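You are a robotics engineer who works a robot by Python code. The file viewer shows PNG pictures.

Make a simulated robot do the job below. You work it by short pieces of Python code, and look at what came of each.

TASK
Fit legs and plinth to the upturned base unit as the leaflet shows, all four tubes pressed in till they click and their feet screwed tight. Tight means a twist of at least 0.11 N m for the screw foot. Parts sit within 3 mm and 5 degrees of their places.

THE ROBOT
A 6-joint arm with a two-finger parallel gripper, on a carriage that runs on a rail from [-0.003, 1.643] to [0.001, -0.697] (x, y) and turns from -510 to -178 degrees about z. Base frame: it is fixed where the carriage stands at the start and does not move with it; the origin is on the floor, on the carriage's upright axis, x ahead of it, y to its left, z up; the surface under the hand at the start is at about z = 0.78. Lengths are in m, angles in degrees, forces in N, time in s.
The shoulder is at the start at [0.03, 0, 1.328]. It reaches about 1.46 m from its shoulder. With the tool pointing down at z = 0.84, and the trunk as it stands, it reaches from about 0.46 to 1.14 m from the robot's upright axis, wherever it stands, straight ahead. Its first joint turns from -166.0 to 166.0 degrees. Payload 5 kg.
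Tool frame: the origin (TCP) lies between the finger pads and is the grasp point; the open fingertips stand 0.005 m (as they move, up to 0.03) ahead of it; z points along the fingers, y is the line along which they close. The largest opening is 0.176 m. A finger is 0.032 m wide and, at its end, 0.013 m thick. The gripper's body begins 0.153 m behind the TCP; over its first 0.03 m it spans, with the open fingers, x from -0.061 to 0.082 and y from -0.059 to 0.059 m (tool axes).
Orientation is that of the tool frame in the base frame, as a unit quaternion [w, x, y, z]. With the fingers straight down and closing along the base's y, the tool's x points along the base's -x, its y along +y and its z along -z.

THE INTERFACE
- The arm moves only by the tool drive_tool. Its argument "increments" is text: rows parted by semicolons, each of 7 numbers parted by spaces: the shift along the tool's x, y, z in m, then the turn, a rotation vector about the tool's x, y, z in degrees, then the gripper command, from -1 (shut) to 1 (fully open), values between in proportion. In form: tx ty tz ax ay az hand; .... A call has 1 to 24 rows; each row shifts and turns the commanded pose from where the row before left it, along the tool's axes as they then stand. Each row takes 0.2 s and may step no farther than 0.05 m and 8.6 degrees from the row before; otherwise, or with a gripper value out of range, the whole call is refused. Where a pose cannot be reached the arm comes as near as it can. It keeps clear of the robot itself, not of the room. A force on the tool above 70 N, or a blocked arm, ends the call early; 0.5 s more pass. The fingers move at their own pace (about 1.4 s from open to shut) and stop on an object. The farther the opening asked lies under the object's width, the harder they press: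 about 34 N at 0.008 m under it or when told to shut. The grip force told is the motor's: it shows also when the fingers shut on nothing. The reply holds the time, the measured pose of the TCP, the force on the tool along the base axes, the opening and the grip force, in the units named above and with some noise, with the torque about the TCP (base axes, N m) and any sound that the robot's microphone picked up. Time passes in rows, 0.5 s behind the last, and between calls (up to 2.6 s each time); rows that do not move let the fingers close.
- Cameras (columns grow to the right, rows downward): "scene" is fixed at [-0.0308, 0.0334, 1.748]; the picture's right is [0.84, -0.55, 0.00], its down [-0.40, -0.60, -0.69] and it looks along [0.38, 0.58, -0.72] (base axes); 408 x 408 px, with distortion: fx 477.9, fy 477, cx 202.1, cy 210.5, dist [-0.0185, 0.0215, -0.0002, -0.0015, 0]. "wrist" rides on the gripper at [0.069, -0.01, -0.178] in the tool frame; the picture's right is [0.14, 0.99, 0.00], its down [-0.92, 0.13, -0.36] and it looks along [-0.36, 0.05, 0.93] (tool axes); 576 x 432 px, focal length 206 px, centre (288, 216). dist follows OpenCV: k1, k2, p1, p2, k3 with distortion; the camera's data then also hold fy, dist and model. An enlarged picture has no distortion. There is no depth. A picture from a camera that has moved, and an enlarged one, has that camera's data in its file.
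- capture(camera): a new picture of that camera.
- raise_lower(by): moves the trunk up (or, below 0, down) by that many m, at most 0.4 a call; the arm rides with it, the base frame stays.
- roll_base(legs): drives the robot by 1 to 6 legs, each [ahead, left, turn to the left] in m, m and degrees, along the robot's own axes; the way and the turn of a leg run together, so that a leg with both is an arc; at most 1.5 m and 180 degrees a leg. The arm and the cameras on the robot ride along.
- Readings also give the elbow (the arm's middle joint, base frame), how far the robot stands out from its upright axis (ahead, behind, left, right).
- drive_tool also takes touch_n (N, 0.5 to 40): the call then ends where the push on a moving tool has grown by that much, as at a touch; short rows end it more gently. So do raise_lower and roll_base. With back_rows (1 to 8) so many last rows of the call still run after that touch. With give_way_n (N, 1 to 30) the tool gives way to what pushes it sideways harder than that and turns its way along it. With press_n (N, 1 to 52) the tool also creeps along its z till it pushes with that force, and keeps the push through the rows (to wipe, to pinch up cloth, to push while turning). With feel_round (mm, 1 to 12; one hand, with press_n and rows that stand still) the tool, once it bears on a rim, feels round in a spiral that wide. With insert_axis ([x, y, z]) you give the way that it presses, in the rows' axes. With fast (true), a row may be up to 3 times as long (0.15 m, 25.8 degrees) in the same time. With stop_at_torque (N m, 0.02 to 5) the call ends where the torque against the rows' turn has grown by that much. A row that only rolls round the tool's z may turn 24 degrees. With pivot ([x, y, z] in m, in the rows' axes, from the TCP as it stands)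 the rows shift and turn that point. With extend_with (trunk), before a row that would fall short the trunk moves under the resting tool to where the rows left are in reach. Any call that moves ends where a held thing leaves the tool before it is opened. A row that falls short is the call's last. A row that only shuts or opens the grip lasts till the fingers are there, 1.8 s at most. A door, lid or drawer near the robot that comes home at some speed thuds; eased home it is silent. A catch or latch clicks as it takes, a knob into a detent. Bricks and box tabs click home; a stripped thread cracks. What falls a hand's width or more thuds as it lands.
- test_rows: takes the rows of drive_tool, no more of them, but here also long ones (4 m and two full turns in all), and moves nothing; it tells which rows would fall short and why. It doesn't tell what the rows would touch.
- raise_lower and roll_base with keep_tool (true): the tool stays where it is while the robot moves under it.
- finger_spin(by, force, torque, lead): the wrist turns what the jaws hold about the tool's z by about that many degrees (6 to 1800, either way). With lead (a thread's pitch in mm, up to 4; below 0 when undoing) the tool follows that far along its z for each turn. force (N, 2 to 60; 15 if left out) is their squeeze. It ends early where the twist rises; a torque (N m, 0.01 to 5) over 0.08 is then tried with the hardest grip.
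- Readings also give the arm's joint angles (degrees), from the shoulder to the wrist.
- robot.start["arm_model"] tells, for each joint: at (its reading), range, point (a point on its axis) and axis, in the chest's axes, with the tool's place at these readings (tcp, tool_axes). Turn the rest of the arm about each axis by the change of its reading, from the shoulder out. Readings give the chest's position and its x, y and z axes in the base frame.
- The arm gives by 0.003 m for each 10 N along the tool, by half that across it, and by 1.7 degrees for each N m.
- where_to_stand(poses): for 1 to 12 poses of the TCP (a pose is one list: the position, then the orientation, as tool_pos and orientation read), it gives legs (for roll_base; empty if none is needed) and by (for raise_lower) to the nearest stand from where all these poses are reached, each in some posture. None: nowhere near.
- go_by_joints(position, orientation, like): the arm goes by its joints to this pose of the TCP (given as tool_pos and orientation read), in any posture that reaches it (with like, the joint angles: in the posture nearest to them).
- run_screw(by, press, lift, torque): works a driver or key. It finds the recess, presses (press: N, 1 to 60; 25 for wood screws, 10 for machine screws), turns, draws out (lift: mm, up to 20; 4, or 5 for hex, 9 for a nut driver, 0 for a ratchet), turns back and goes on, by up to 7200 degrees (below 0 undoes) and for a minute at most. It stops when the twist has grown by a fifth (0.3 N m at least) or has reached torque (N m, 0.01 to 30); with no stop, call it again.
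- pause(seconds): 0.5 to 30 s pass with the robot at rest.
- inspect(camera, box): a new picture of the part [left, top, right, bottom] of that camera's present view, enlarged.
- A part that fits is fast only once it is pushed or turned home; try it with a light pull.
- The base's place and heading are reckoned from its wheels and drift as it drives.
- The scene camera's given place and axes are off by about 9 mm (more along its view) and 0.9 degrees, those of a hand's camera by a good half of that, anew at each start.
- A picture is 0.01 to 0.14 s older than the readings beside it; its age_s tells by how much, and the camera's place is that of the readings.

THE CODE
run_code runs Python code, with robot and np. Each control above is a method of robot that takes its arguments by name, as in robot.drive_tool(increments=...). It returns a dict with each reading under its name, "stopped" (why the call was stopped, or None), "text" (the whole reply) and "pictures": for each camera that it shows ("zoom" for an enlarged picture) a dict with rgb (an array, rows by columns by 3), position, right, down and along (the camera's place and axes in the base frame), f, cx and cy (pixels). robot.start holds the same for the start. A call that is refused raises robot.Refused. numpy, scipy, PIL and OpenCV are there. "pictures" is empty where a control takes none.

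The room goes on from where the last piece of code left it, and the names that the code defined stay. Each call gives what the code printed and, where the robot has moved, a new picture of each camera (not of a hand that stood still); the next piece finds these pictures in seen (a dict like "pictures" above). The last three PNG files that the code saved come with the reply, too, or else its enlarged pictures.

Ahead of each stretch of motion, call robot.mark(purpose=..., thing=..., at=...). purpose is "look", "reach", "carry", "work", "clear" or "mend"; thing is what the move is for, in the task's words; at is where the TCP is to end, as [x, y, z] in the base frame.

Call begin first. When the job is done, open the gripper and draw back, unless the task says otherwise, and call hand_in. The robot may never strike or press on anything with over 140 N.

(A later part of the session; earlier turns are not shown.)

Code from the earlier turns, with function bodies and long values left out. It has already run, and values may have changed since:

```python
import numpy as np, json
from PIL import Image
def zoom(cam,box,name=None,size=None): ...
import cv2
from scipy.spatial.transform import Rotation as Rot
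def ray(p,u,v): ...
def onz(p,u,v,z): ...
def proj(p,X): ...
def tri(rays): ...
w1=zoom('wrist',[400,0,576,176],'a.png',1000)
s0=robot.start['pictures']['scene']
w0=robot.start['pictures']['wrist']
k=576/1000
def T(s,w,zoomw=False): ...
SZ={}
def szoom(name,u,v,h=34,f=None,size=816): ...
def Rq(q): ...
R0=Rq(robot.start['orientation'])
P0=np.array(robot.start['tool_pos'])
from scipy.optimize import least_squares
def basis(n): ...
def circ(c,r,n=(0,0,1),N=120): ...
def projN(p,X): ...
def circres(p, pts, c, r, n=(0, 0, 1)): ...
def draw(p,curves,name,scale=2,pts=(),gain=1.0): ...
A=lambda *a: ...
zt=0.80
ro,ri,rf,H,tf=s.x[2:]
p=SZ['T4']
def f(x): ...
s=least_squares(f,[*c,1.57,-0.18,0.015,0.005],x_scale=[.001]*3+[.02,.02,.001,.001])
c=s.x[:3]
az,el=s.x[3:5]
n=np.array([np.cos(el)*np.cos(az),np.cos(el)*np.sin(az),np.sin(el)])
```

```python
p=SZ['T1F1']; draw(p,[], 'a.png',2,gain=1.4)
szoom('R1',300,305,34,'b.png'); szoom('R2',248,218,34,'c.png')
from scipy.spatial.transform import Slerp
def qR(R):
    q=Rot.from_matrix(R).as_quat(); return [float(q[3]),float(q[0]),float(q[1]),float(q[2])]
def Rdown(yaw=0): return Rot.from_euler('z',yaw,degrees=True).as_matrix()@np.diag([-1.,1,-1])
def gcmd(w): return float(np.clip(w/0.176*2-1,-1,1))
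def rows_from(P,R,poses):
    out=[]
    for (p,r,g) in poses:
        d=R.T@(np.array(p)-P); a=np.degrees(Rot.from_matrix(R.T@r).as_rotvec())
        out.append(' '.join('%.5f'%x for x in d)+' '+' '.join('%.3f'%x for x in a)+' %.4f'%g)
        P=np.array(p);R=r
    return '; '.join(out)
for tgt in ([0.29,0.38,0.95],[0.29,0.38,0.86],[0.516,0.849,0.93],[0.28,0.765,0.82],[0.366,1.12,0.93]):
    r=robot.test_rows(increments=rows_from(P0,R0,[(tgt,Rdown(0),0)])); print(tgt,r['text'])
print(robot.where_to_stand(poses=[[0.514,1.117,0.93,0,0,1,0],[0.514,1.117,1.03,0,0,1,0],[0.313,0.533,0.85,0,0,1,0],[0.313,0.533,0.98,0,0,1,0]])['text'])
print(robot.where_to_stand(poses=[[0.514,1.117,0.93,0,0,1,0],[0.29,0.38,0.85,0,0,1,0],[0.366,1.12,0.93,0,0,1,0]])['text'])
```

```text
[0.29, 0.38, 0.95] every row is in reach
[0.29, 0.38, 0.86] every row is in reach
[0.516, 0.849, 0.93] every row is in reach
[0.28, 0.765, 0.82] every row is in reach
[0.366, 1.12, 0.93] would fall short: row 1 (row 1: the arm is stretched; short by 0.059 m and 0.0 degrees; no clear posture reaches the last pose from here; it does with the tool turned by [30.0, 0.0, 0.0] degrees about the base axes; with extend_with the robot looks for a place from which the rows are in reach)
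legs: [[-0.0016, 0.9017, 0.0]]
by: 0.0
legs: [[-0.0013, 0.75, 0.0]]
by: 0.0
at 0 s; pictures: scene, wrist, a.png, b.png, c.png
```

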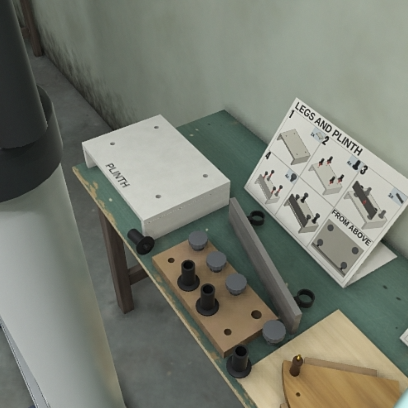

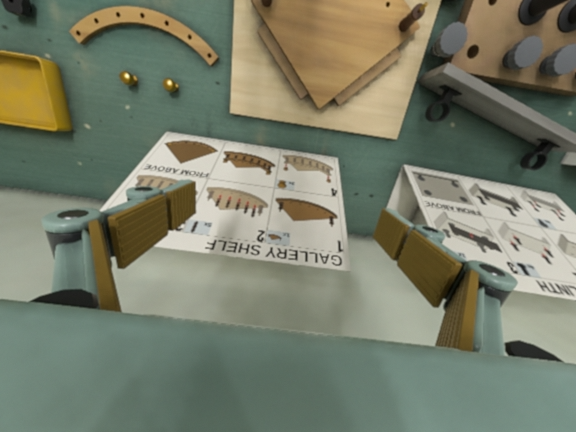

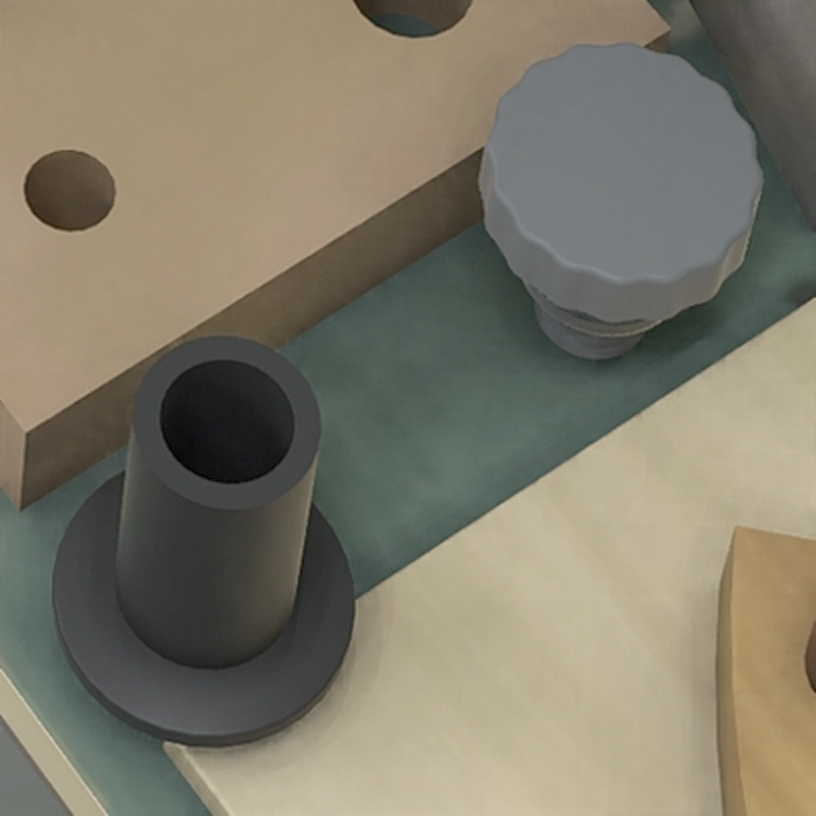

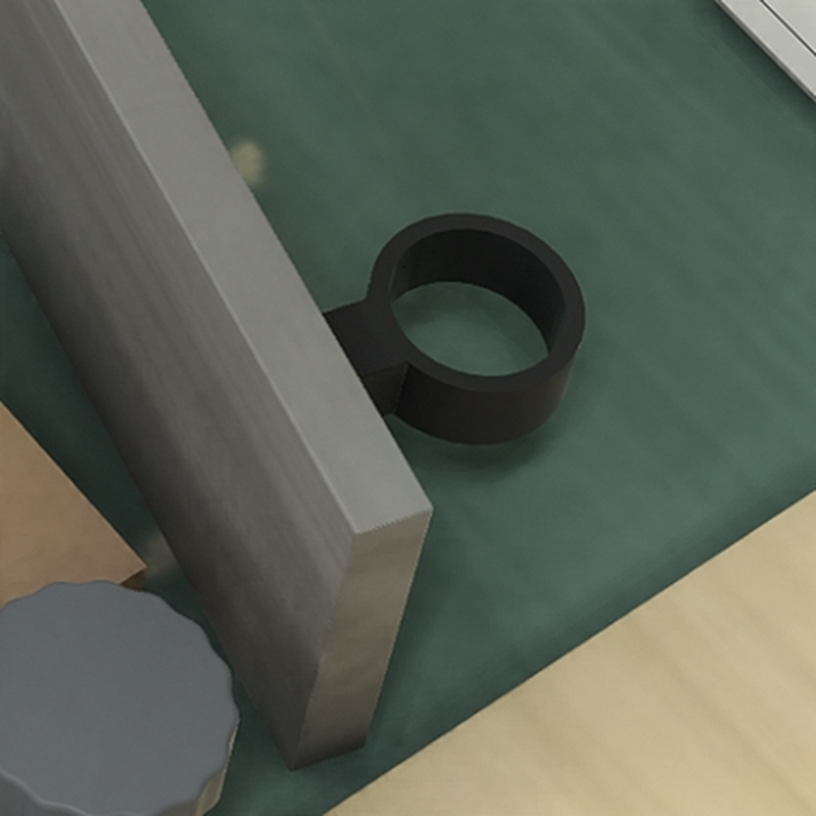

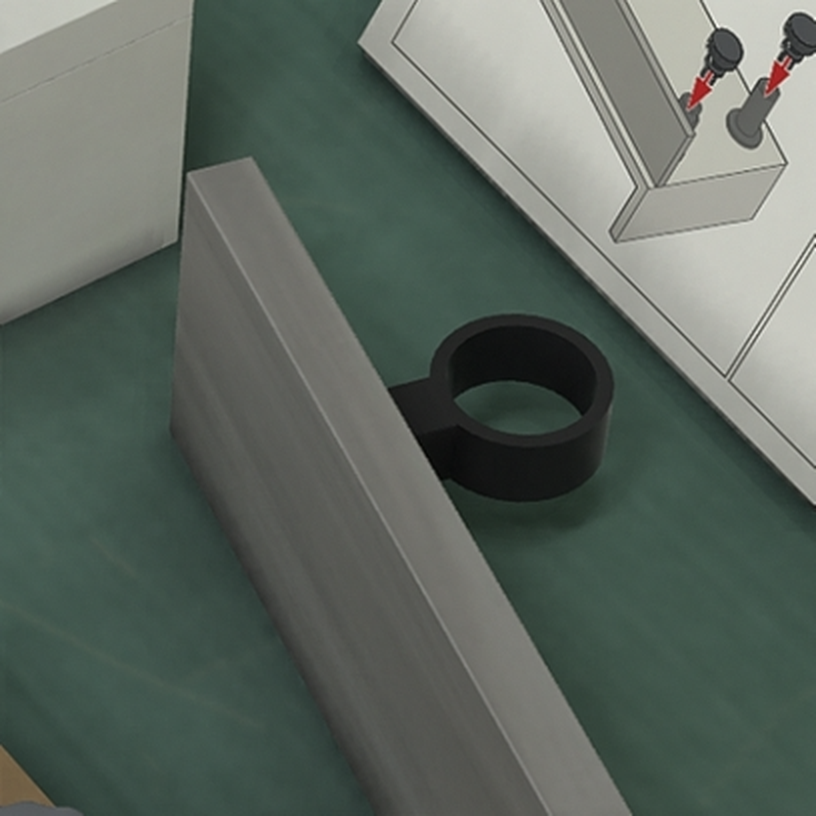

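```python
p=SZ['T1F1']
print('T1 top',onz(p,226.5/2,421.5/2,0.855),'flange',onz(p,204/2,604/2,0.794))
LOG=[]; last=dict(robot.start); G=[0.176]
def cur(): return np.array(last['tool_pos']),Rq(last['orientation'])
def rec(r,show=True):
    global last
    last=r; LOG.append(r)
    if show:
        keep=[l for l in r['text'].split('\n') if not l.startswith(('elbow','trunk','stands','chest'))]
        print(' | '.join(keep))
    return r
def plan(wps,v=0.22,w=38,blend=0.04,P=None,R=None,g0=None,acc=0.5):
    """wps: list of (pos,R,width). smooth path with rounded corners and eased ends"""
    if P is None: P,R=cur()
    if g0 is None: g0=G[0]
    Ps=[P]+[np.array(x[0],float) for x in wps]; Rs=[R]+[x[1] for x in wps]; Ws=[g0]+[x[2] for x in wps]
    seg=[max(np.linalg.norm(Ps[i+1]-Ps[i]),np.degrees(Rot.from_matrix(Rs[i].T@Rs[i+1]).magnitude())*v/w,1e-4) for i in range(len(wps))]
    S=np.r_[0,np.cumsum(seg)]; L=S[-1]
    sl=Slerp(S,Rot.from_matrix(Rs))
    def lin(s): return np.array([np.interp(s,S,[q[k] for q in Ps]) for k in range(3)])
    def pos(s):
        for i in range(1,len(S)-1):
            b=min(blend,seg[i-1]/2,seg[i]/2)
            if abs(s-S[i])<b:
                t=(s-S[i]+b)/(2*b); return (1-t)**2*lin(S[i]-b)+2*t*(1-t)*Ps[i]+t*t*lin(S[i]+b)
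        return lin(s)
    ta=min(v/acc,np.sqrt(L/acc)); vv=acc*ta; Tt=L/vv+ta; n=max(1,int(np.ceil(Tt/0.2)))
    out=[]
    for k in range(1,n+1):
        t=Tt*k/n
        s=0.5*acc*t*t if t<ta else (L-0.5*acc*(Tt-t)**2 if t>Tt-ta else 0.5*acc*ta*ta+vv*(t-ta))
        s=min(max(s,0),L)
        out.append((pos(s),sl(s).as_matrix(),gcmd(np.interp(s,S,Ws))))
    return out
def go(wps,test=False,show=True,**kw):
    pk={k:kw.pop(k) for k in ('v','w','blend','acc') if k in kw}
    P,R=cur(); poses=plan(wps,**pk)
    if test:
        for i in range(0,len(poses),24):
            print(len(poses),robot.test_rows(increments=rows_from(P,R,poses[i:i+24]))['text'])
        return
    for i in range(0,len(poses),24):
        r=rec(robot.drive_tool(increments=rows_from(P,R,poses[i:i+24]),**kw),show)
        P,R=cur()
        if r['stopped']: print('STOPPED',r['stopped']); break
    G[0]=wps[-1][2]
    e=np.array(wps[-1][0])-P; print('err mm',np.round(e*1000,1),'deg',np.round(np.degrees(Rot.from_matrix(wps[-1][1]@R.T).as_rotvec()),2))
    return r
robot.mark(purpose='reach',thing='tube',at=[0.292,0.377,0.852])
go([([0.292,0.377,0.96],Rdown(0),0.075)],test=True)
r=go([([0.292,0.377,0.96],Rdown(0),0.075)])
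```

```text
T1 top [0.2896 0.3774 0.855 ] flange [0.2873 0.375  0.794 ]
14 every row is in reach
time: 3.9 | tool_pos: [0.2922, 0.3758, 0.9605] | orientation: [0.0, -0.002, 1.0, -0.003] | wrist_force: [0.0, 0.0, -0.3] | torque: [0.0, 0.05, 0.02] | grip_width: 0.0749 | grip_force: 0.0 | joint angles: [-55.3, 43.9, 0.0, 144.4, 1.1, -8.1, 54.0] | joints allow a turn about the tool's z of: [120.0, -230.0] | robot x, y, heading: [0.0009, 0.0003, -0.1]
err mm [-0.2  1.2 -0.5] deg [ 0.34  0.   -0.23]
at 4 s; pictures: scene, wrist
```

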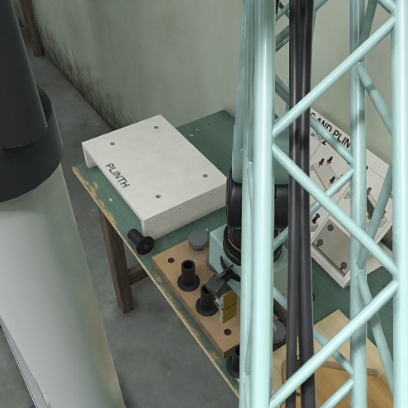

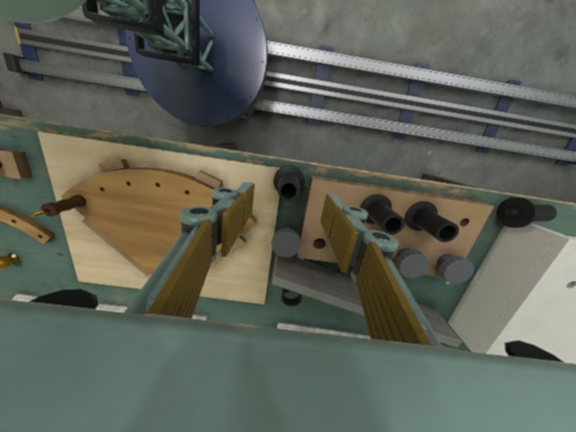

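```python
VIEWS={}
def snap(name,box=(0,0,576,360),S=6):
    tw,th=576//S,432//S
    l,t,rr,b=box; l=l//tw*tw; t=t//th*th
    big=np.zeros((432*S,576*S,3),np.uint8)
    for y in range(t,b,th):
        for x in range(l,rr,tw):
            p=robot.inspect(camera='wrist',box=[x,y,x+tw,y+th])['pictures']['zoom']
            big[y*S:(y+th)*S,x*S:(x+tw)*S]=p['rgb']
    V=dict(rgb=big,position=p['position'],right=p['right'],down=p['down'],along=p['along'],f=p['f'],cx=p['cx']+x*S,cy=p['cy']+y*S)
    V['P'],V['R']=cur(); V['S']=S; VIEWS[name]=V
    return V
def crop(V,box,name,scale=1,gain=1.0,curves=(),pts=(),grid=100):
    l,t,r,b=[int(x) for x in box]
    q=dict(V);q['rgb']=V['rgb'][t:b,l:r];q['cx']=V['cx']-l;q['cy']=V['cy']-t
    draw(q,curves,name,scale,pts,gain)
    if grid:
        im=np.array(Image.open(name))
        for x in range((l//grid+1)*grid,r,grid):
            X=int((x-l)*scale);cv2.line(im,(X,0),(X,8),(255,255,0),1);cv2.putText(im,str(x),(X-14,20),0,0.4,(255,255,0),1)
        for y in range((t//grid+1)*grid,b,grid):
            Y=int((y-t)*scale);cv2.line(im,(0,Y),(8,Y),(255,255,0),1);cv2.putText(im,str(y),(10,Y+4),0,0.4,(255,255,0),1)
        Image.fromarray(im).save(name)
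import time;t0=time.time()
V=snap('v1');print(time.time()-t0,{a:b for a,b in V.items() if a!='rgb'})
crop(V,(1200,900,2300,1900),'a.png',1,1.3)
crop(V,(2100,1000,3456,2160),'b.png',1,1.3)
crop(V,(0,700,1400,1900),'c.png',1,1.0)
```

```text
22.381364822387695 {'position': array([0.2217, 0.3673, 1.1371]), 'right': array([-0.1404,  0.9901, -0.0053]), 'down': array([0.9228, 0.1328, 0.3618]), 'along': array([ 0.3589,  0.0459, -0.9322]), 'f': 1237.1, 'cx': 1728.0, 'cy': 1296.0, 'P': array([0.2922, 0.3758, 0.9605]), 'R': array([[-1.   , -0.004,  0.   ],
       [-0.004,  1.   , -0.006],
       [ 0.   , -0.006, -1.   ]]), 'S': 6}
at 4 s; pictures: a.png, b.png, c.png
```

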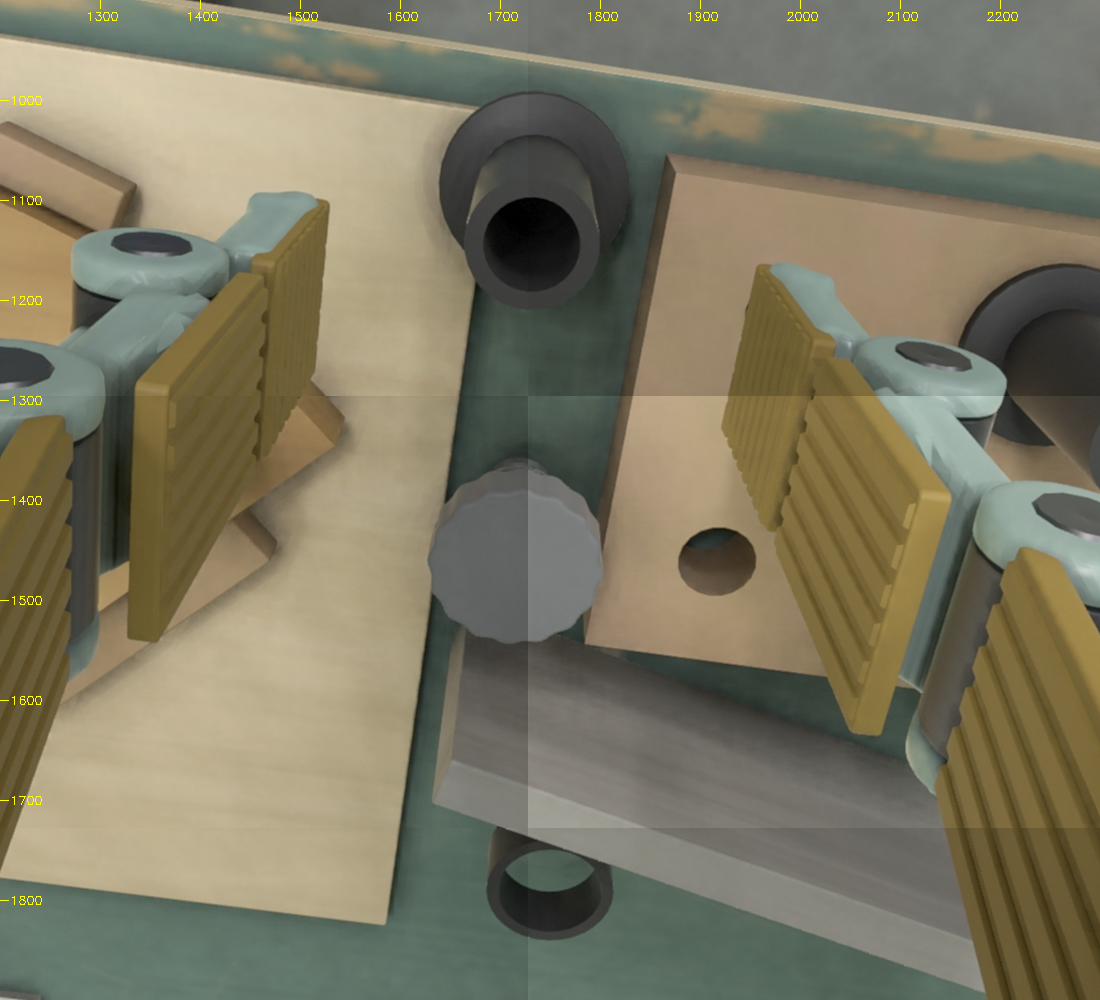

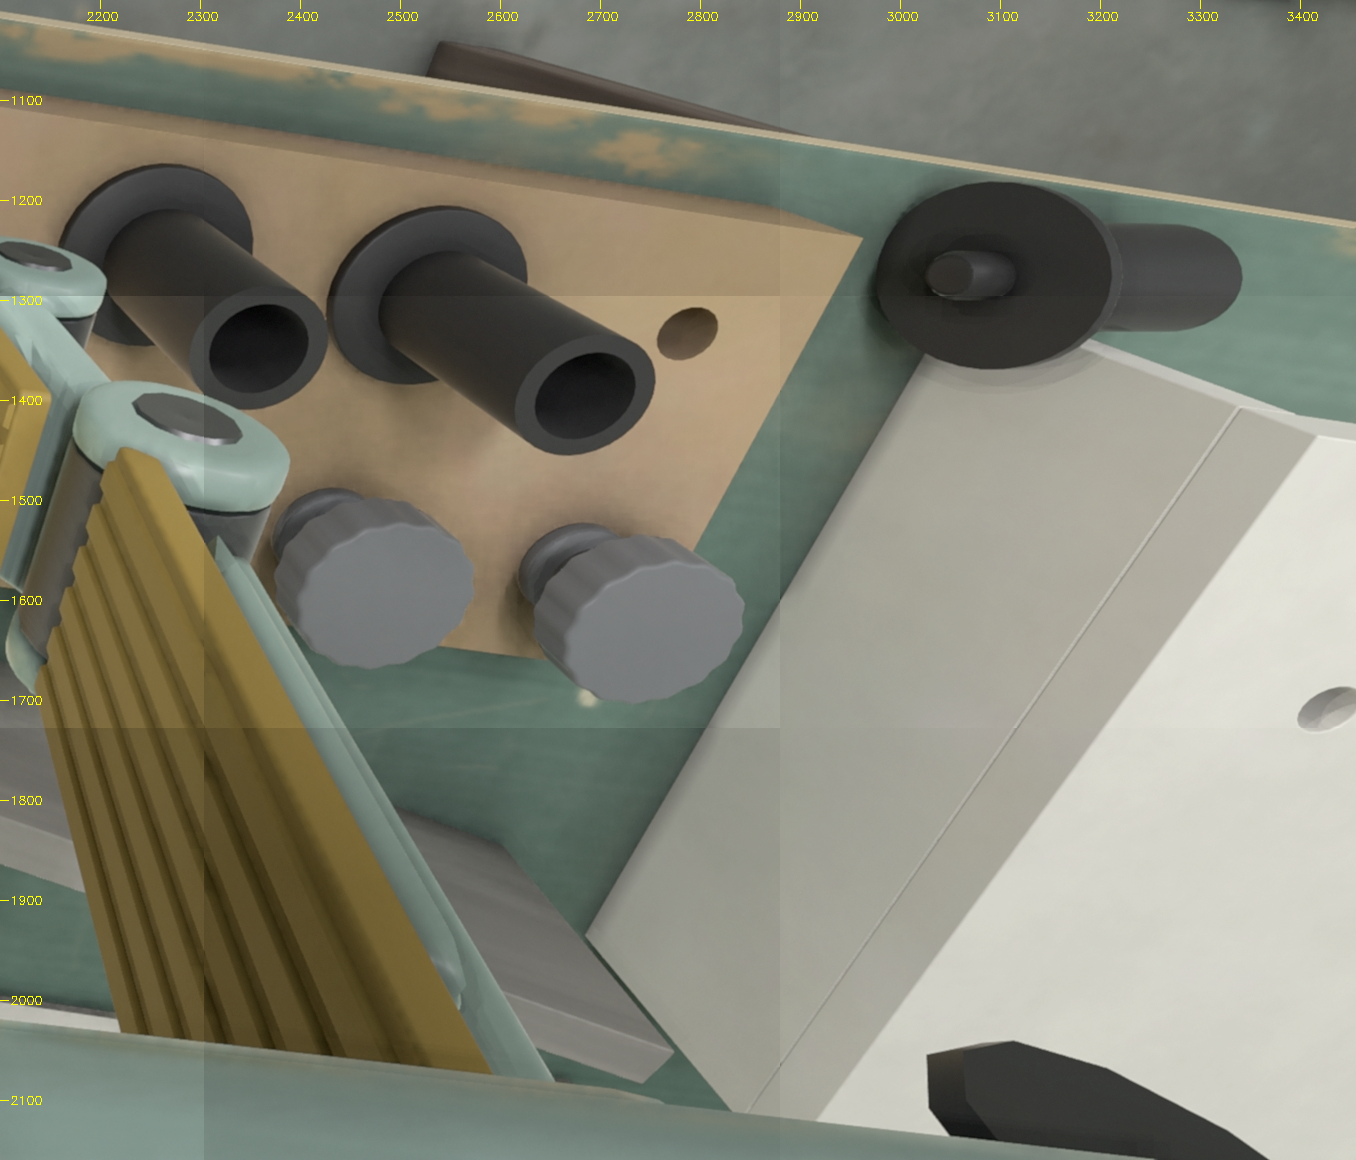

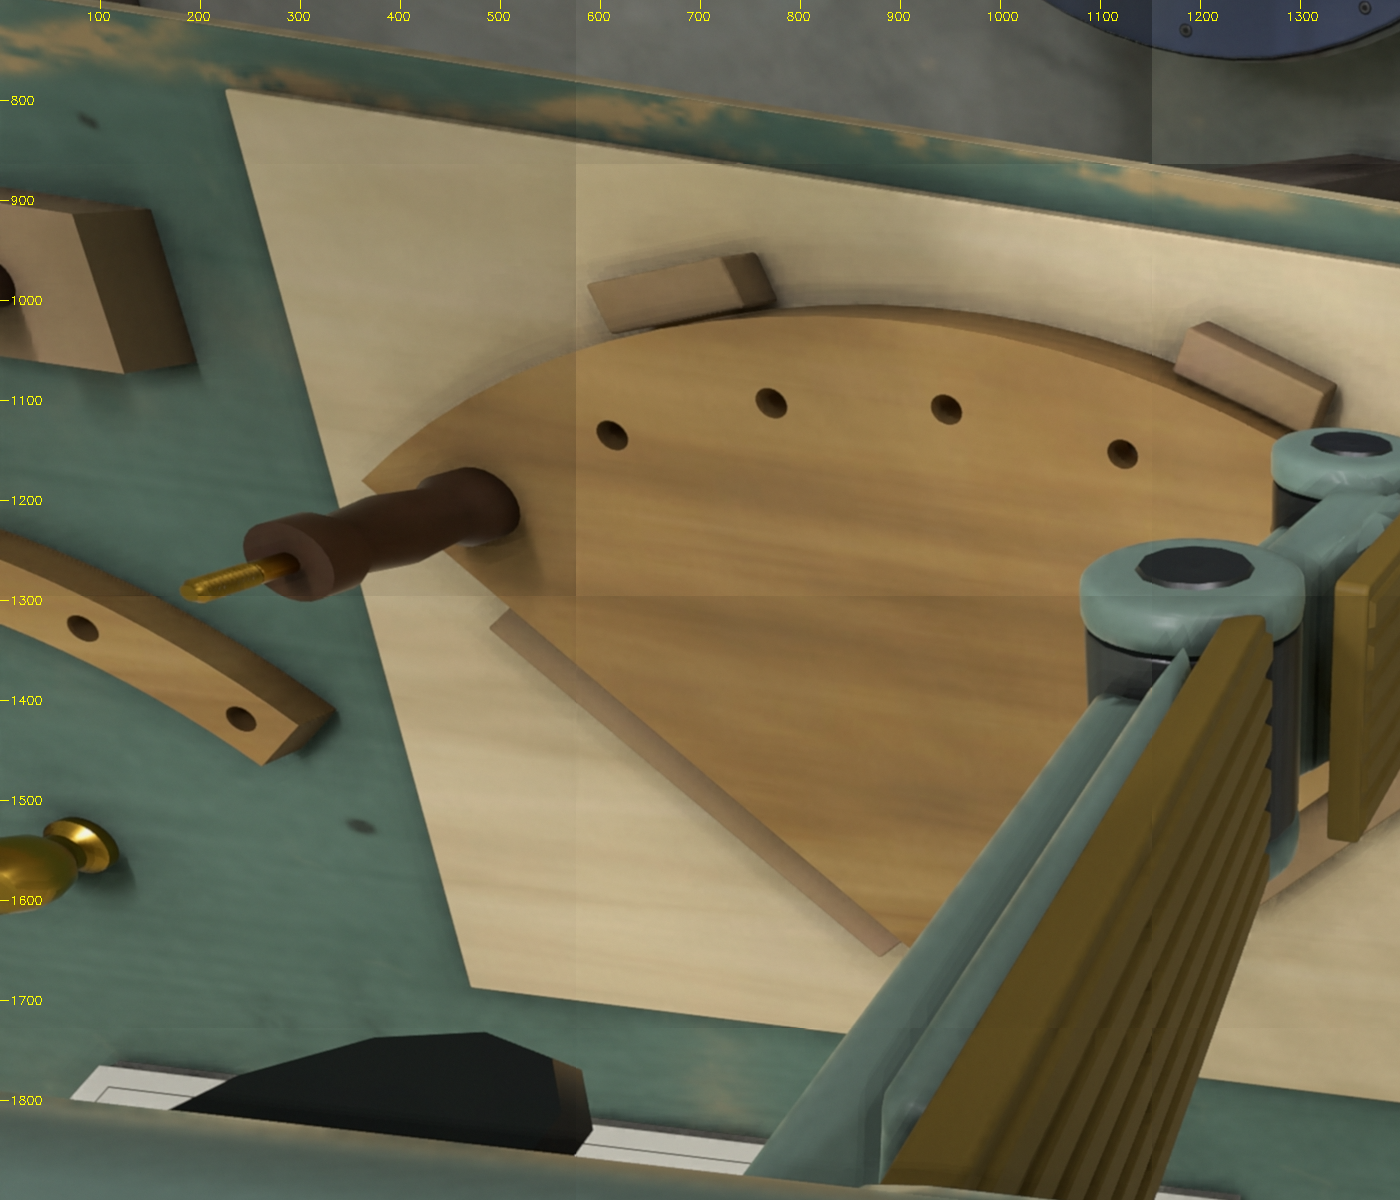

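```python
def camR(p): 
    M=np.c_[p['right'],p['down'],p['along']]; U,_,Vt=np.linalg.svd(M); return U@Vt
def corr(p,d):
    q=dict(p); M=camR(p); M2=M@Rot.from_rotvec(d[3:6]).as_matrix()
    q['position']=np.array(p['position'])+M@d[:3]; q['right'],q['down'],q['along']=M2.T
    return q
OBS=[]  # (kind, viewname, picture, point name, u, v, sigma px)
def add(kind,vn,p,sc,sig,**pts):
    for n,(u,v) in pts.items(): OBS.append((kind,vn,p,n,u*sc,v*sc,sig))
V=VIEWS['v1']
add('w','v1',V,1,1.5,matA=(1586,1824),matB=(471,1687),thL=(1916.5,1461),tcFm=(1876,1072),tcBm=(1785,1544),tcFp=(2963,1238),thp=(2787.5,1333.5),T1=(1731.5,1144),T2=(2358.5,1349.5),T3=(2685,1395.5),F1=(1715,1466),pRm=(1633,1703),pFm=(1648,1663),pFp=(2774,2051),pRp=(2741,2083),ring1=(1749.5,1790),c4=(3417,1436),b3=(2685,1936),h4=(3429,1709),arcC=(262,1465),arc1=(241,1418),arc2=(83,1328),sp1=(361,1526),sp2=(2688,1698))
add('w','v0',w0,0.5,0.6,matB=(460,226),arcC=(420,131),arc1=(418,110),arc2=(380,73),sp1=(435,165))
add('w','v0',w1,0.576,1.0,matA=(237,595),thL=(561,219),pRm=(435,308),pFm=(458,268),ring1=(423,472),sp2=(974,483),F1=(481,163),b3=(934,697),ring2=(840,683),thm=(645,3))
add('s','s',SZ['T23'],0.5,1,T2=(525,424),T3=(290.5,134),thp=(87,74))
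add('s','s',SZ['T4'],0.5,1,c4=(427,173),tcFp=(527,614),thp=(757,650))
add('s','s',SZ['T1F1'],0.5,1,T1=(226.5,421.5),tcFm=(24,428),tcBm=(671,33),F1=(622,163),thm=(70,190))
add('s','s',SZ['R1'],0.5,1,pRm=(432,511),pFm=(356,533),ring1=(477,302),tcBm=(146,567))
add('s','s',SZ['R2'],0.5,1,pFp=(188,173),pRp=(252,157),b3=(176,242),ring2=(522,374))
add('s','s',s0,1/3,0.4,matA=(1016,929),thL=(768,942),h4=(475,589),sp2=(620,689))
# nominal wrist camera in the tool frame
CT=dict(position=R0.T@(w0['position']-P0),right=R0.T@w0['right'],down=R0.T@w0['down'],along=R0.T@w0['along'],f=1237.1,cx=1728.,cy=1296.)
FING=[(0.0749,[(1528,1103),(1515,1278),(1957,1166),(1922,1328)],2.5),(0.1759,[(388*3,362*3),(391*3,424*3),(765*3,420*3),(748*3,467*3)],6)]
LEVEL=[['thL','tcFm','tcBm','tcFp','thp','thm'],['pRm','pFm','pFp','pRp'],['c4','h4'],['T2','T3'],['matA','matB'],['sp1','sp2','b3'],['ring1','ring2']]
def bundle(verbose=True):
    global DW,DS,PTS,DV
    names=sorted({o[3] for o in OBS}); names=[n for n in names if len({o[1] for o in OBS if o[3]==n})>1]
    obs=[o for o in OBS if o[3] in names]
    vs=sorted({o[1] for o in obs if o[0]=='w'})
    X0=np.array([tri([ray(o[2],o[4],o[5]) for o in obs if o[3]==n])[0] for n in names])
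    nv=len(vs);nf=len(FING)
    def unpack(x): return x[:6],x[6:12],x[12:12+6*nv].reshape(-1,6),x[12+6*nv:13+6*nv+nf],x[13+6*nv+nf:].reshape(-1,3)
    groups={}
    for i,o in enumerate(obs): groups.setdefault(id(o[2]),[]).append(i)
    def f(x):
        dw,ds,dv,fg,X=unpack(x); res=np.zeros((len(obs),2))
        for idx in groups.values():
            o=obs[idx[0]]
            q=corr(o[2],dw+dv[vs.index(o[1])]) if o[0]=='w' else corr(o[2],ds)
            res[idx]=(projN(q,X[[names.index(obs[i][3]) for i in idx]])-np.array([obs[i][4:6] for i in idx]))/np.array([obs[i][6] for i in idx])[:,None]
        out=[res.ravel(),dw[:3]/0.004,dw[3:]/np.radians(.4),ds[:3]/0.008,ds[3:]/np.radians(.7),(dv[:,:3]/0.0003).ravel(),(dv[:,3:]/np.radians(.06)).ravel()]
        q=corr(CT,dw)
        for k,(wd,px,sg) in enumerate(FING):
            hw=fg[0];z=fg[1+k];y=wd/2
            out.append(((projN(q,[[hw,-y,z],[-hw,-y,z],[hw,y,z],[-hw,y,z]])-np.array(px))/sg).ravel())
        for g in LEVEL:
            z=np.array([X[names.index(n),2] for n in g if n in names]); out.append((z-z.mean())/0.0003)
        return np.concatenate(out)
    x0=np.r_[np.zeros(12+6*nv),0.015,[0.02]*nf,X0.ravel()]
    s=least_squares(f,x0,x_scale=0.001,loss='soft_l1')
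    DW,DS,dv,fg,X=unpack(s.x); PTS=dict(zip(names,X)); DV=dict(zip(vs,dv))
    C=np.linalg.inv(s.jac.T@s.jac); sd=np.sqrt(np.diag(C))
    if verbose:
        print('DW',DW[:3]*1e3,np.degrees(DW[3:]),'sd',sd[:3]*1e3,np.degrees(sd[3:6]));print('DS',DS[:3]*1e3,np.degrees(DS[3:]));print('fing',fg, 'rms',np.sqrt((s.fun**2).mean()))
        r=s.fun[:2*len(obs)].reshape(-1,2)
        print('outliers',[(o[1],o[3],np.round(e,1)) for o,e in zip(obs,r) if np.abs(e).max()>2.2])
        for n,Xx,e in zip(names,X,sd[13+6*nv+nf:].reshape(-1,3)): print(n,Xx,np.round(e*1e3,1))
bundle()
```

```text
DW [ 0.6126  3.0619 -0.1123] [-0.0138 -0.2002 -0.606 ] sd [0.4794 1.5126 3.5308] [0.1426 0.109  0.101 ]
DS [-0.7406  2.4001  3.3842] [ 0.2067  0.4064 -0.053 ]
fing [0.0154 0.0314 0.0078] rms 0.6375766837538388
outliers [('v0', 'ring2', array([0. , 3.1]))]
F1 [0.3945 0.3864 0.8311] [0.8 0.6 3.9]
T1 [0.2962 0.3764 0.8544] [0.9 0.6 4.2]
T2 [0.3179 0.5279 0.8718] [1.3 1.9 4.9]
T3 [0.3176 0.6076 0.8718] [1.3 2.5 4.9]
arc1 [ 0.4764 -0.0845  0.7857] [1.5 1.7 4.1]
arc2 [ 0.4503 -0.1239  0.7867] [1.4 1.6 4.1]
arcC [ 0.4942 -0.0833  0.7851] [1.4 1.6 4.1]
b3 [0.5713 0.7933 0.7748] [1.6 2.2 4. ]
c4 [0.3029 0.7933 0.8643] [1.1 2.1 4.1]
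h4 [0.3773 0.8481 0.8643] [1.4 2.7 4.1]
matA [0.5784 0.3637 0.7817] [1.2 0.9 4. ]
matB [ 0.5799 -0.0377  0.7818] [1.4 1.4 4. ]
pFm [0.4424 0.3763 0.8583] [0.8 0.7 3.9]
pFp [0.5338 0.7438 0.8581] [1.4 1.9 3.9]
pRm [0.4571 0.3729 0.858 ] [0.9 0.6 3.9]
pRp [0.5488 0.74   0.8581] [1.5 1.9 3.9]
ring1 [0.5126 0.4147 0.8259] [1.  0.8 4. ]
ring2 [0.5787 0.6772 0.826 ] [1.5 1.8 4. ]
sp1 [ 0.5219 -0.069   0.7747] [1.4 1.7 4. ]
sp2 [0.464  0.7461 0.7748] [1.2 1.8 4. ]
tcBm [0.4328 0.4134 0.8046] [1.  0.8 4. ]
tcFm [0.2832 0.4138 0.8047] [0.8 0.8 4. ]
tcFp [0.2825 0.7231 0.8047] [1.  1.6 4. ]
thL [0.3977 0.4485 0.8047] [0.9 0.8 4. ]
thm [0.3185 0.4485 0.8045] [0.8 0.8 4. ]
thp [0.3175 0.6883 0.8046] [1.  1.5 4. ]
at 4 s; pictures: none, as the robot has not moved
```

```python
def bundle(verbose=True,show=None):
    global DW,DS,PTS,DV
    names=sorted({o[3] for o in OBS}); names=[n for n in names if len({o[1] for o in OBS if o[3]==n})>1]
    obs=[o for o in OBS if o[3] in names]
    vs=sorted({o[1] for o in obs if o[0]=='w'})
    X0=np.array([tri([ray(o[2],o[4],o[5]) for o in obs if o[3]==n])[0] for n in names])
    nv=len(vs);nf=len(FING)
    def unpack(x): return x[:6],x[6:12],x[12:12+6*nv].reshape(-1,6),x[12+6*nv:13+6*nv+nf],x[13+6*nv+nf:].reshape(-1,3)
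    groups={}
    for i,o in enumerate(obs): groups.setdefault(id(o[2]),[]).append(i)
    def f(x):
        dw,ds,dv,fg,X=unpack(x); res=np.zeros((len(obs),2))
        for idx in groups.values():
            o=obs[idx[0]]
            q=corr(o[2],dw+dv[vs.index(o[1])]) if o[0]=='w' else corr(o[2],ds)
            res[idx]=(projN(q,X[[names.index(obs[i][3]) for i in idx]])-np.array([obs[i][4:6] for i in idx]))/np.array([obs[i][6] for i in idx])[:,None]
        out=[res.ravel(),dw[:3]/0.004,dw[3:]/np.radians(.4),ds[:3]/0.008,ds[3:]/np.radians(.7),(dv[:,:3]/0.0003).ravel(),(dv[:,3:]/np.radians(.06)).ravel(),[(fg[2]-0.005)/0.0012,(fg[1]-0.029)/0.0015]]
        q=corr(CT,dw)
        for k,(wd,px,sg) in enumerate(FING):
            hw=fg[0];z=fg[1+k];y=wd/2
            out.append(((projN(q,[[hw,-y,z],[-hw,-y,z],[hw,y,z],[-hw,y,z]])-np.array(px))/sg).ravel())
        for g in LEVEL:
            z=np.array([X[names.index(n),2] for n in g if n in names]); out.append((z-z.mean())/0.0003)
        return np.concatenate(out)
    x0=np.r_[np.zeros(12+6*nv),0.015,[0.02]*nf,X0.ravel()]
    s=least_squares(f,x0,x_scale=0.001,loss='soft_l1')
    DW,DS,dv,fg,X=unpack(s.x); PTS=dict(zip(names,X)); DV=dict(zip(vs,dv))
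    C=np.linalg.inv(s.jac.T@s.jac); sd=np.sqrt(np.diag(C))
    if verbose:
        print('DW',DW[:3]*1e3,np.degrees(DW[3:]),'sd',sd[:3]*1e3,np.degrees(sd[3:6]));print('DS',DS[:3]*1e3,np.degrees(DS[3:]));print('fing',fg, 'rms',np.sqrt((s.fun**2).mean()))
        r=s.fun[:2*len(obs)].reshape(-1,2)
        print('outliers',[(o[1],o[3],np.round(e,1)) for o,e in zip(obs,r) if np.abs(e).max()>2.2])
        for n,Xx,e in zip(names,X,sd[13+6*nv+nf:].reshape(-1,3)):
            if show is None or n in show: print(n,Xx,np.round(e*1e3,1))
bundle(show=['T1','T2','T3','F1','c4','h4','b3','thp','pRm','ring1'])
def CW(name): return corr(VIEWS[name],DW+DV.get(name,0))
Vc=CW('v1'); Sc=corr(SZ['T1F1'],DS)
def f(x):
    return np.r_[circres(Vc,[(1640,1085),(1828,1090),(1735,992),(1668,1022),(1803,1020)],x[:3],x[3]),circres(Sc,A((53,590),(354,610),(205,733),(100,690),(320,690)),x[:3],x[3])]
s=least_squares(f,[0.296,0.376,0.796,0.027],x_scale=0.001);print('flange',s.x,s.fun)
for nm,(u,v) in dict(h1=(337,430),h2=(469,382),h3=(616,527),h4=(475,589),c1=(247,429),c2=(481,344),c3=(690,546)).items():
    print(nm,onz(corr(s0,DS),u/3,v/3,PTS['c4'][2]))
```

```text
DW [ 0.6036  3.9229 -2.318 ] [-0.0171 -0.198  -0.6068] sd [0.4779 0.7062 1.2574] [0.1419 0.1085 0.101 ]
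DS [-0.7212  1.0433  1.7952] [ 0.2211  0.406  -0.058 ]
fing [0.0154 0.029  0.0052] rms 0.63883973044066
outliers [('v0', 'ring2', array([0. , 3.1]))]
F1 [0.3946 0.3864 0.8335] [0.8 0.6 1.6]
T1 [0.2962 0.3764 0.8568] [0.9 0.6 2.2]
T2 [0.3179 0.5278 0.8743] [1.3 1.9 3.1]
T3 [0.3175 0.6075 0.8743] [1.3 2.5 3.1]
b3 [0.5714 0.7933 0.7772] [1.6 2.2 1.8]
c4 [0.3029 0.7932 0.8668] [1.1 2.1 1.8]
h4 [0.3773 0.848  0.8667] [1.3 2.7 1.9]
pRm [0.4571 0.3729 0.8604] [0.8 0.6 1.6]
ring1 [0.5126 0.4147 0.8283] [1.  0.8 1.7]
thp [0.3176 0.6883 0.8071] [1.  1.5 1.7]
flange [0.2961 0.3766 0.7948 0.0267] [-0.1761 -1.2461  1.2237 -1.2205  1.6147 -0.6398  0.6656 -0.8025 -0.4825
  0.8528]
h1 [0.3762 1.119  0.8668]
h2 [0.5249 1.1171 0.8668]
h3 [0.5265 0.8485 0.8668]
h4 [0.3772 0.8484 0.8668]
c1 [0.3026 1.1691 0.8668]
c2 [0.5693 1.169  0.8668]
c3 [0.5683 0.7902 0.8668]
at 4 s; pictures: none, as the robot has not moved
```

```python
for i in range(4):
    r=robot.capture(camera='wrist'); p=r['pictures']['wrist']; print(p['position'],p['right'],p['along'],r.get('tool_pos'),r.get('orientation'))
print(r['text']); print(CT)
p=LOG[-1]['pictures']['wrist'];print(p['position'],p['right'],p['along'])
```

```text
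[0.2217 0.3673 1.1371] [-0.1404  0.9901 -0.0053] [ 0.3589  0.0459 -0.9322] None None
[0.2217 0.3673 1.1371] [-0.1404  0.9901 -0.0053] [ 0.3589  0.0459 -0.9322] None None
[0.2217 0.3673 1.1371] [-0.1404  0.9901 -0.0053] [ 0.3589  0.0459 -0.9322] None None
[0.2217 0.3673 1.1371] [-0.1404  0.9901 -0.0053] [ 0.3589  0.0459 -0.9322] None None
taken
{'position': array([ 0.0688, -0.01  , -0.1759]), 'right': array([0.1389, 0.9903, 0.    ]), 'down': array([-0.9229,  0.1295, -0.3627]), 'along': array([-0.3592,  0.0504,  0.9319]), 'f': 1237.1, 'cx': 1728.0, 'cy': 1296.0}
Traceback (most recent call last):
  File "code13", line 5, in <module>
    p=LOG[-1]['pictures']['wrist'];print(p['position'],p['right'],p['along'])
      ~~~~~~~~~~~~~~~~~~~^^^^^^^^^
KeyError: 'wrist'
at 4 s; pictures: none, as the robot has not moved
```

```python
CT['position']=np.array([0.069,-0.01,-0.178]); MCT=camR(CT)
def tool_from_cam(p):
    R=camR(p)@MCT.T; return np.array(p['position'])-R@CT['position'],R
for p,P in ((w0,P0),(VIEWS['v1'],VIEWS['v1']['P']),(seen['wrist'],None)):
    Pc,Rc=tool_from_cam(p); print(Pc,P,np.degrees(Rot.from_matrix(Rc@Rdown(0).T).as_rotvec()))
print(LOG[-1].keys(), LOG[-1]['chest position'],LOG[-1]['pictures'].keys())
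bundle(show=['T1','T2','T3','F1','c4','h4','b3','thp','pRm','ring1'])
```

```text
[0.6745 0.1161 1.1346] [0.6743 0.1161 1.1367] [0. 0. 0.]
[0.2906 0.3764 0.959 ] [0.2922 0.3758 0.9605] [-0.3086  0.0128  0.0851]
[0.2906 0.3764 0.959 ] None [-0.3086  0.0128  0.0851]
dict_keys(['stopped', 'text', 'time', 'tool_pos', 'orientation', 'wrist_force', 'torque', 'grip_width', 'grip_force', 'joint angles', 'elbow', "joints allow a turn about the tool's z of", 'trunk travel left (down, up)', 'robot x, y, heading', 'stands out', 'chest position', 'chest axes', 'pictures']) [-0.0005, 0.0002, 1.3278] dict_keys([])
DW [ 0.5813  3.4009 -0.4983] [-0.0151 -0.1995 -0.6068] sd [0.4784 0.7056 1.2347] [0.1423 0.1088 0.101 ]
DS [-0.6013  2.0642  3.117 ] [ 0.2102  0.4069 -0.0551]
fing [0.0154 0.0289 0.0051] rms 0.6366347373681652
outliers [('v0', 'ring2', array([0. , 3.1]))]
F1 [0.3947 0.3864 0.8316] [0.8 0.6 1.6]
T1 [0.2964 0.3764 0.8549] [0.9 0.6 2.2]
T2 [0.3181 0.5279 0.8723] [1.3 1.9 3.1]
T3 [0.3177 0.6076 0.8723] [1.3 2.5 3.1]
b3 [0.5715 0.7933 0.7753] [1.6 2.2 1.8]
c4 [0.3031 0.7933 0.8648] [1.1 2.1 1.8]
h4 [0.3775 0.8481 0.8648] [1.3 2.7 1.9]
pRm [0.4573 0.3729 0.8585] [0.8 0.6 1.5]
ring1 [0.5128 0.4147 0.8264] [1.  0.8 1.7]
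thp [0.3177 0.6883 0.8051] [1.  1.5 1.7]
at 4 s; pictures: none, as the robot has not moved
```

```python
POSES=[]
def cur():
    if '_pose' not in last:
        p=last['pictures'].get('wrist') if last.get('pictures') else None
        if p is None: p=robot.capture(camera='wrist')['pictures']['wrist']
        Pc,Rc=tool_from_cam(p); Pr,Rr=np.array(last['tool_pos']),Rq(last['orientation'])
        POSES.append((Pr,Rr,Pc,Rc))
        last['_pose']=((Pc+Pr)/2,Rot.from_matrix([Rc,Rr]).mean().as_matrix())
    return last['_pose']
def grip(w,n=1,**kw):
    G[0]=w
    return rec(robot.drive_tool(increments='; '.join(['0 0 0 0 0 0 %.4f'%gcmd(w)]*n),**kw))
r=go([([0.2964,0.3764,0.90],Rdown(0),0.062),([0.2964,0.3764,0.835],Rdown(0),0.055)],v=0.15)
V=snap('v2',(192,144,384,288))
crop(V,(1152,864,2304,1728),'a.png',1,1.3,curves=[])
print(POSES[-1][0],POSES[-1][2])
```

```text
time: 5.5 | tool_pos: [0.2966, 0.3783, 0.8358] | orientation: [-0.001, 0.001, 1.0, 0.004] | wrist_force: [-0.5, -0.8, 6.9] | torque: [0.29, -0.09, 0.08] | grip_width: 0.0555 | grip_force: 0.1 | joint angles: [-54.6, 58.9, 0.0, 141.2, -0.7, -20.5, 55.4] | joints allow a turn about the tool's z of: [110.0, -220.0] | robot x, y, heading: [0.0009, 0.0002, -0.1]
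err mm [-0.4 -2.4 -0. ] deg [-0.52 -0.03  0.13]
[0.2966 0.3783 0.8358] [0.297  0.3792 0.8343]
at 5 s; pictures: scene, wrist, a.png
```

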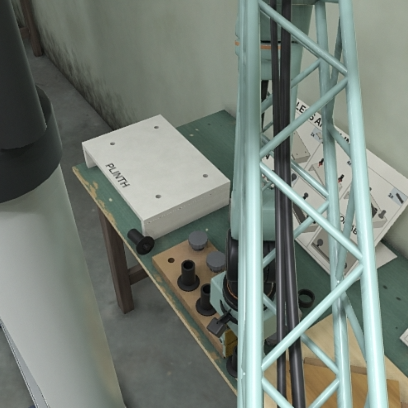

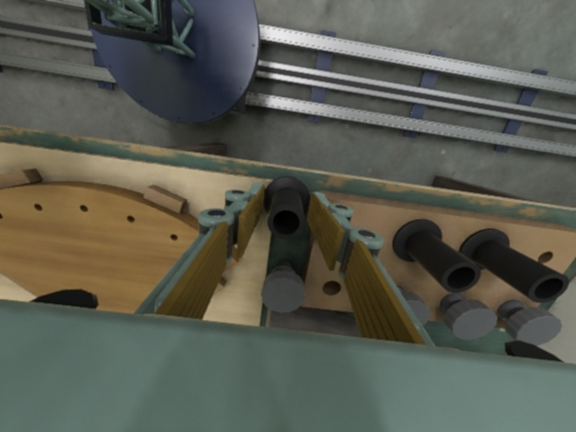

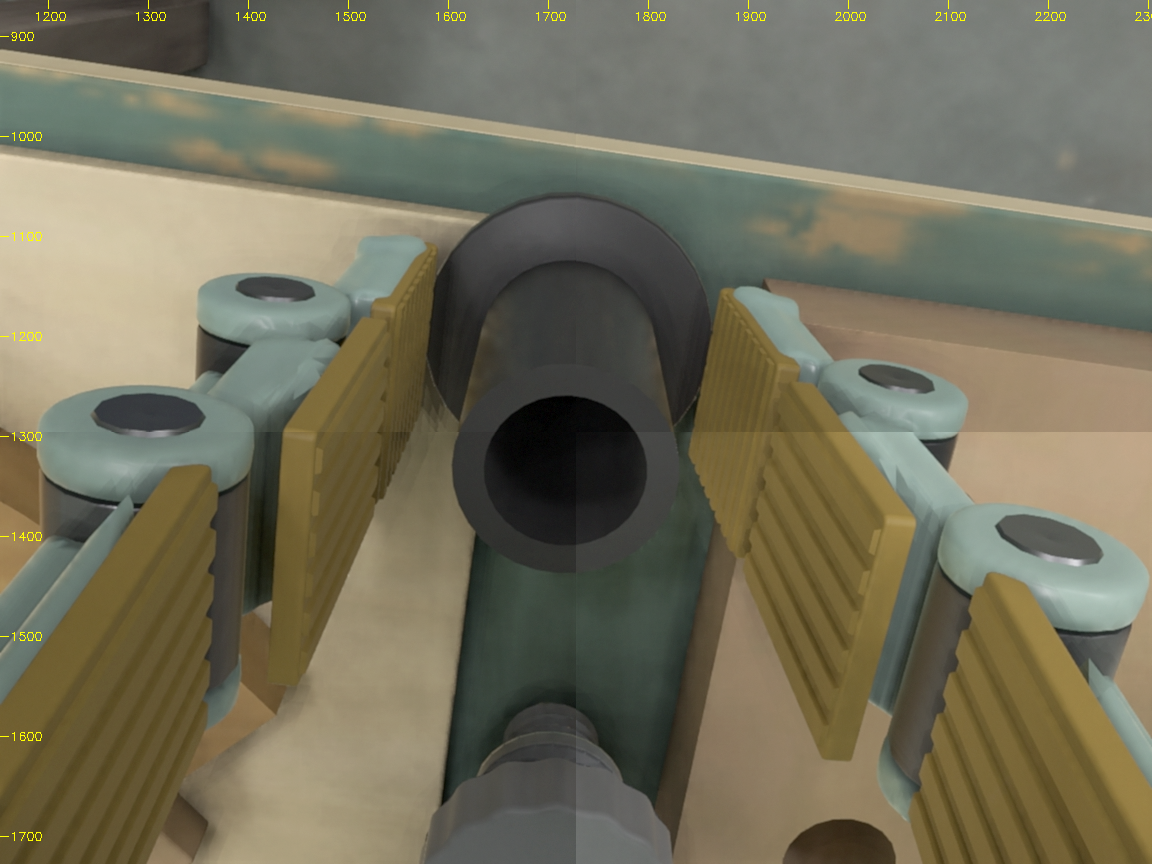

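```python
Vc=corr(VIEWS['v2'],DW)
off=np.array([1152,864])
def f(x): return np.r_[circres(Vc,np.array([(452,469),(679,469),(565,364),(565,573)])+off,x[:3],0.016),circres(Vc,np.array([(484,470),(647,470),(565,396),(565,545)])+off,x[:3],x[3])]
s=least_squares(f,[0.296,0.376,0.855,0.0115],x_scale=0.001);print(s.x,s.fun)
print('ray at z',onz(Vc,1717.5,1333.5,0.855))
Pc,Rc=tool_from_cam(VIEWS['v2']);print('in tool',Rc.T@(s.x[:3]-Pc))
r=go([([0.2964,0.3768,0.841],Rdown(0),0.050)],v=0.05)
r=grip(0.02)
```

```text
[0.299  0.3775 0.8535 0.0115] [-0.0736 -0.0566  0.2086 -0.0869  0.2269  0.2086 -0.3759 -0.0836]
ray at z [0.298  0.3774 0.855 ]
in tool [-0.0021 -0.0015 -0.0193]
time: 6.4 | tool_pos: [0.2962, 0.3776, 0.8402] | orientation: [0.001, 0.001, 1.0, -0.001] | wrist_force: [0.5, -0.8, 0.1] | torque: [0.0, -0.01, -0.03] | grip_width: 0.0498 | grip_force: 0.1 | joint angles: [-54.9, 58.3, 0.0, 141.3, 0.6, -19.7, 54.4] | joints allow a turn about the tool's z of: [110.0, -220.0] | robot x, y, heading: [0.0009, 0.0003, -0.1]
err mm [ 0.6 -0.4  1. ] deg [0.1  0.12 0.13]
time: 7.2 | tool_pos: [0.2962, 0.3776, 0.8402] | orientation: [0.001, 0.001, 1.0, -0.001] | wrist_force: [-0.5, 0.3, -0.1] | mean force: [0.05, -0.17, 0.18] | torque: [0.03, 0.02, -0.03] | grip_width: 0.0302 | grip_force: 33.4 | joint angles: [-54.9, 58.3, 0.0, 141.3, 0.7, -19.7, 54.4] | joints allow a turn about the tool's z of: [110.0, -220.0] | robot x, y, heading: [0.0009, 0.0003, -0.1]
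at 7 s; pictures: scene, wrist
```

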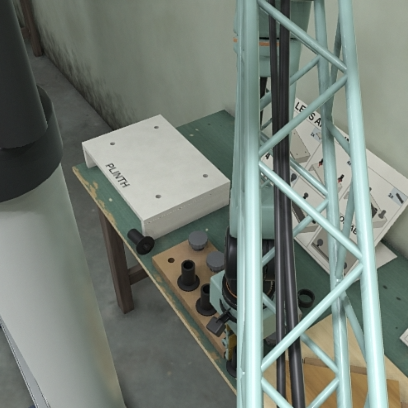

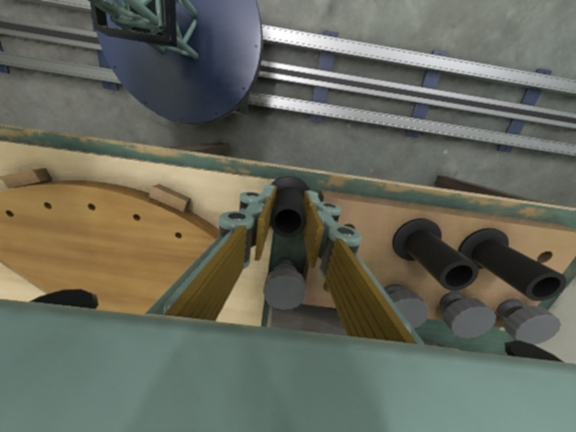

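```python
V=snap('v3',(192,144,576,360))
crop(V,(1400,950,2200,1950),'a.png',1,1.3)
crop(V,(2250,1200,3456,2160),'b.png',1,1.3)
robot.mark(purpose='carry',thing='tube',at=[0.5265,0.8485,0.917])
wps=[([0.2964,0.3768,0.985],Rdown(0),0.02),([0.5265,0.8485,0.985],Rdown(0),0.02),([0.5265,0.8485,0.96],Rdown(0),0.02)]
go(wps,test=True,blend=0.06)
r=go(wps,blend=0.06)
V=snap('v4')
Image.fromarray(V['rgb'][:2160]).resize((1728,1080),Image.LANCZOS).save('c.png')
print(POSES[-1][0],POSES[-1][2])
```

```text
18 every row is in reach
time: 11.3 | tool_pos: [0.5261, 0.8479, 0.9591] | orientation: [0.0, 0.001, 1.0, -0.001] | wrist_force: [-0.5, -0.8, -0.2] | torque: [0.03, -0.02, 0.02] | grip_width: 0.0302 | grip_force: 32.8 | joint angles: [-59.6, 63.9, 0.0, 68.1, -0.1, 48.0, 59.8] | joints allow a turn about the tool's z of: [110.0, -230.0] | robot x, y, heading: [0.0009, 0.0003, -0.1]
err mm [0.5 0.4 1.5] deg [ 0.09 -0.01  0.16]
[0.5261 0.8479 0.9591] [0.5259 0.8482 0.9579]
at 11 s; pictures: scene, wrist, a.png, b.png, c.png
```

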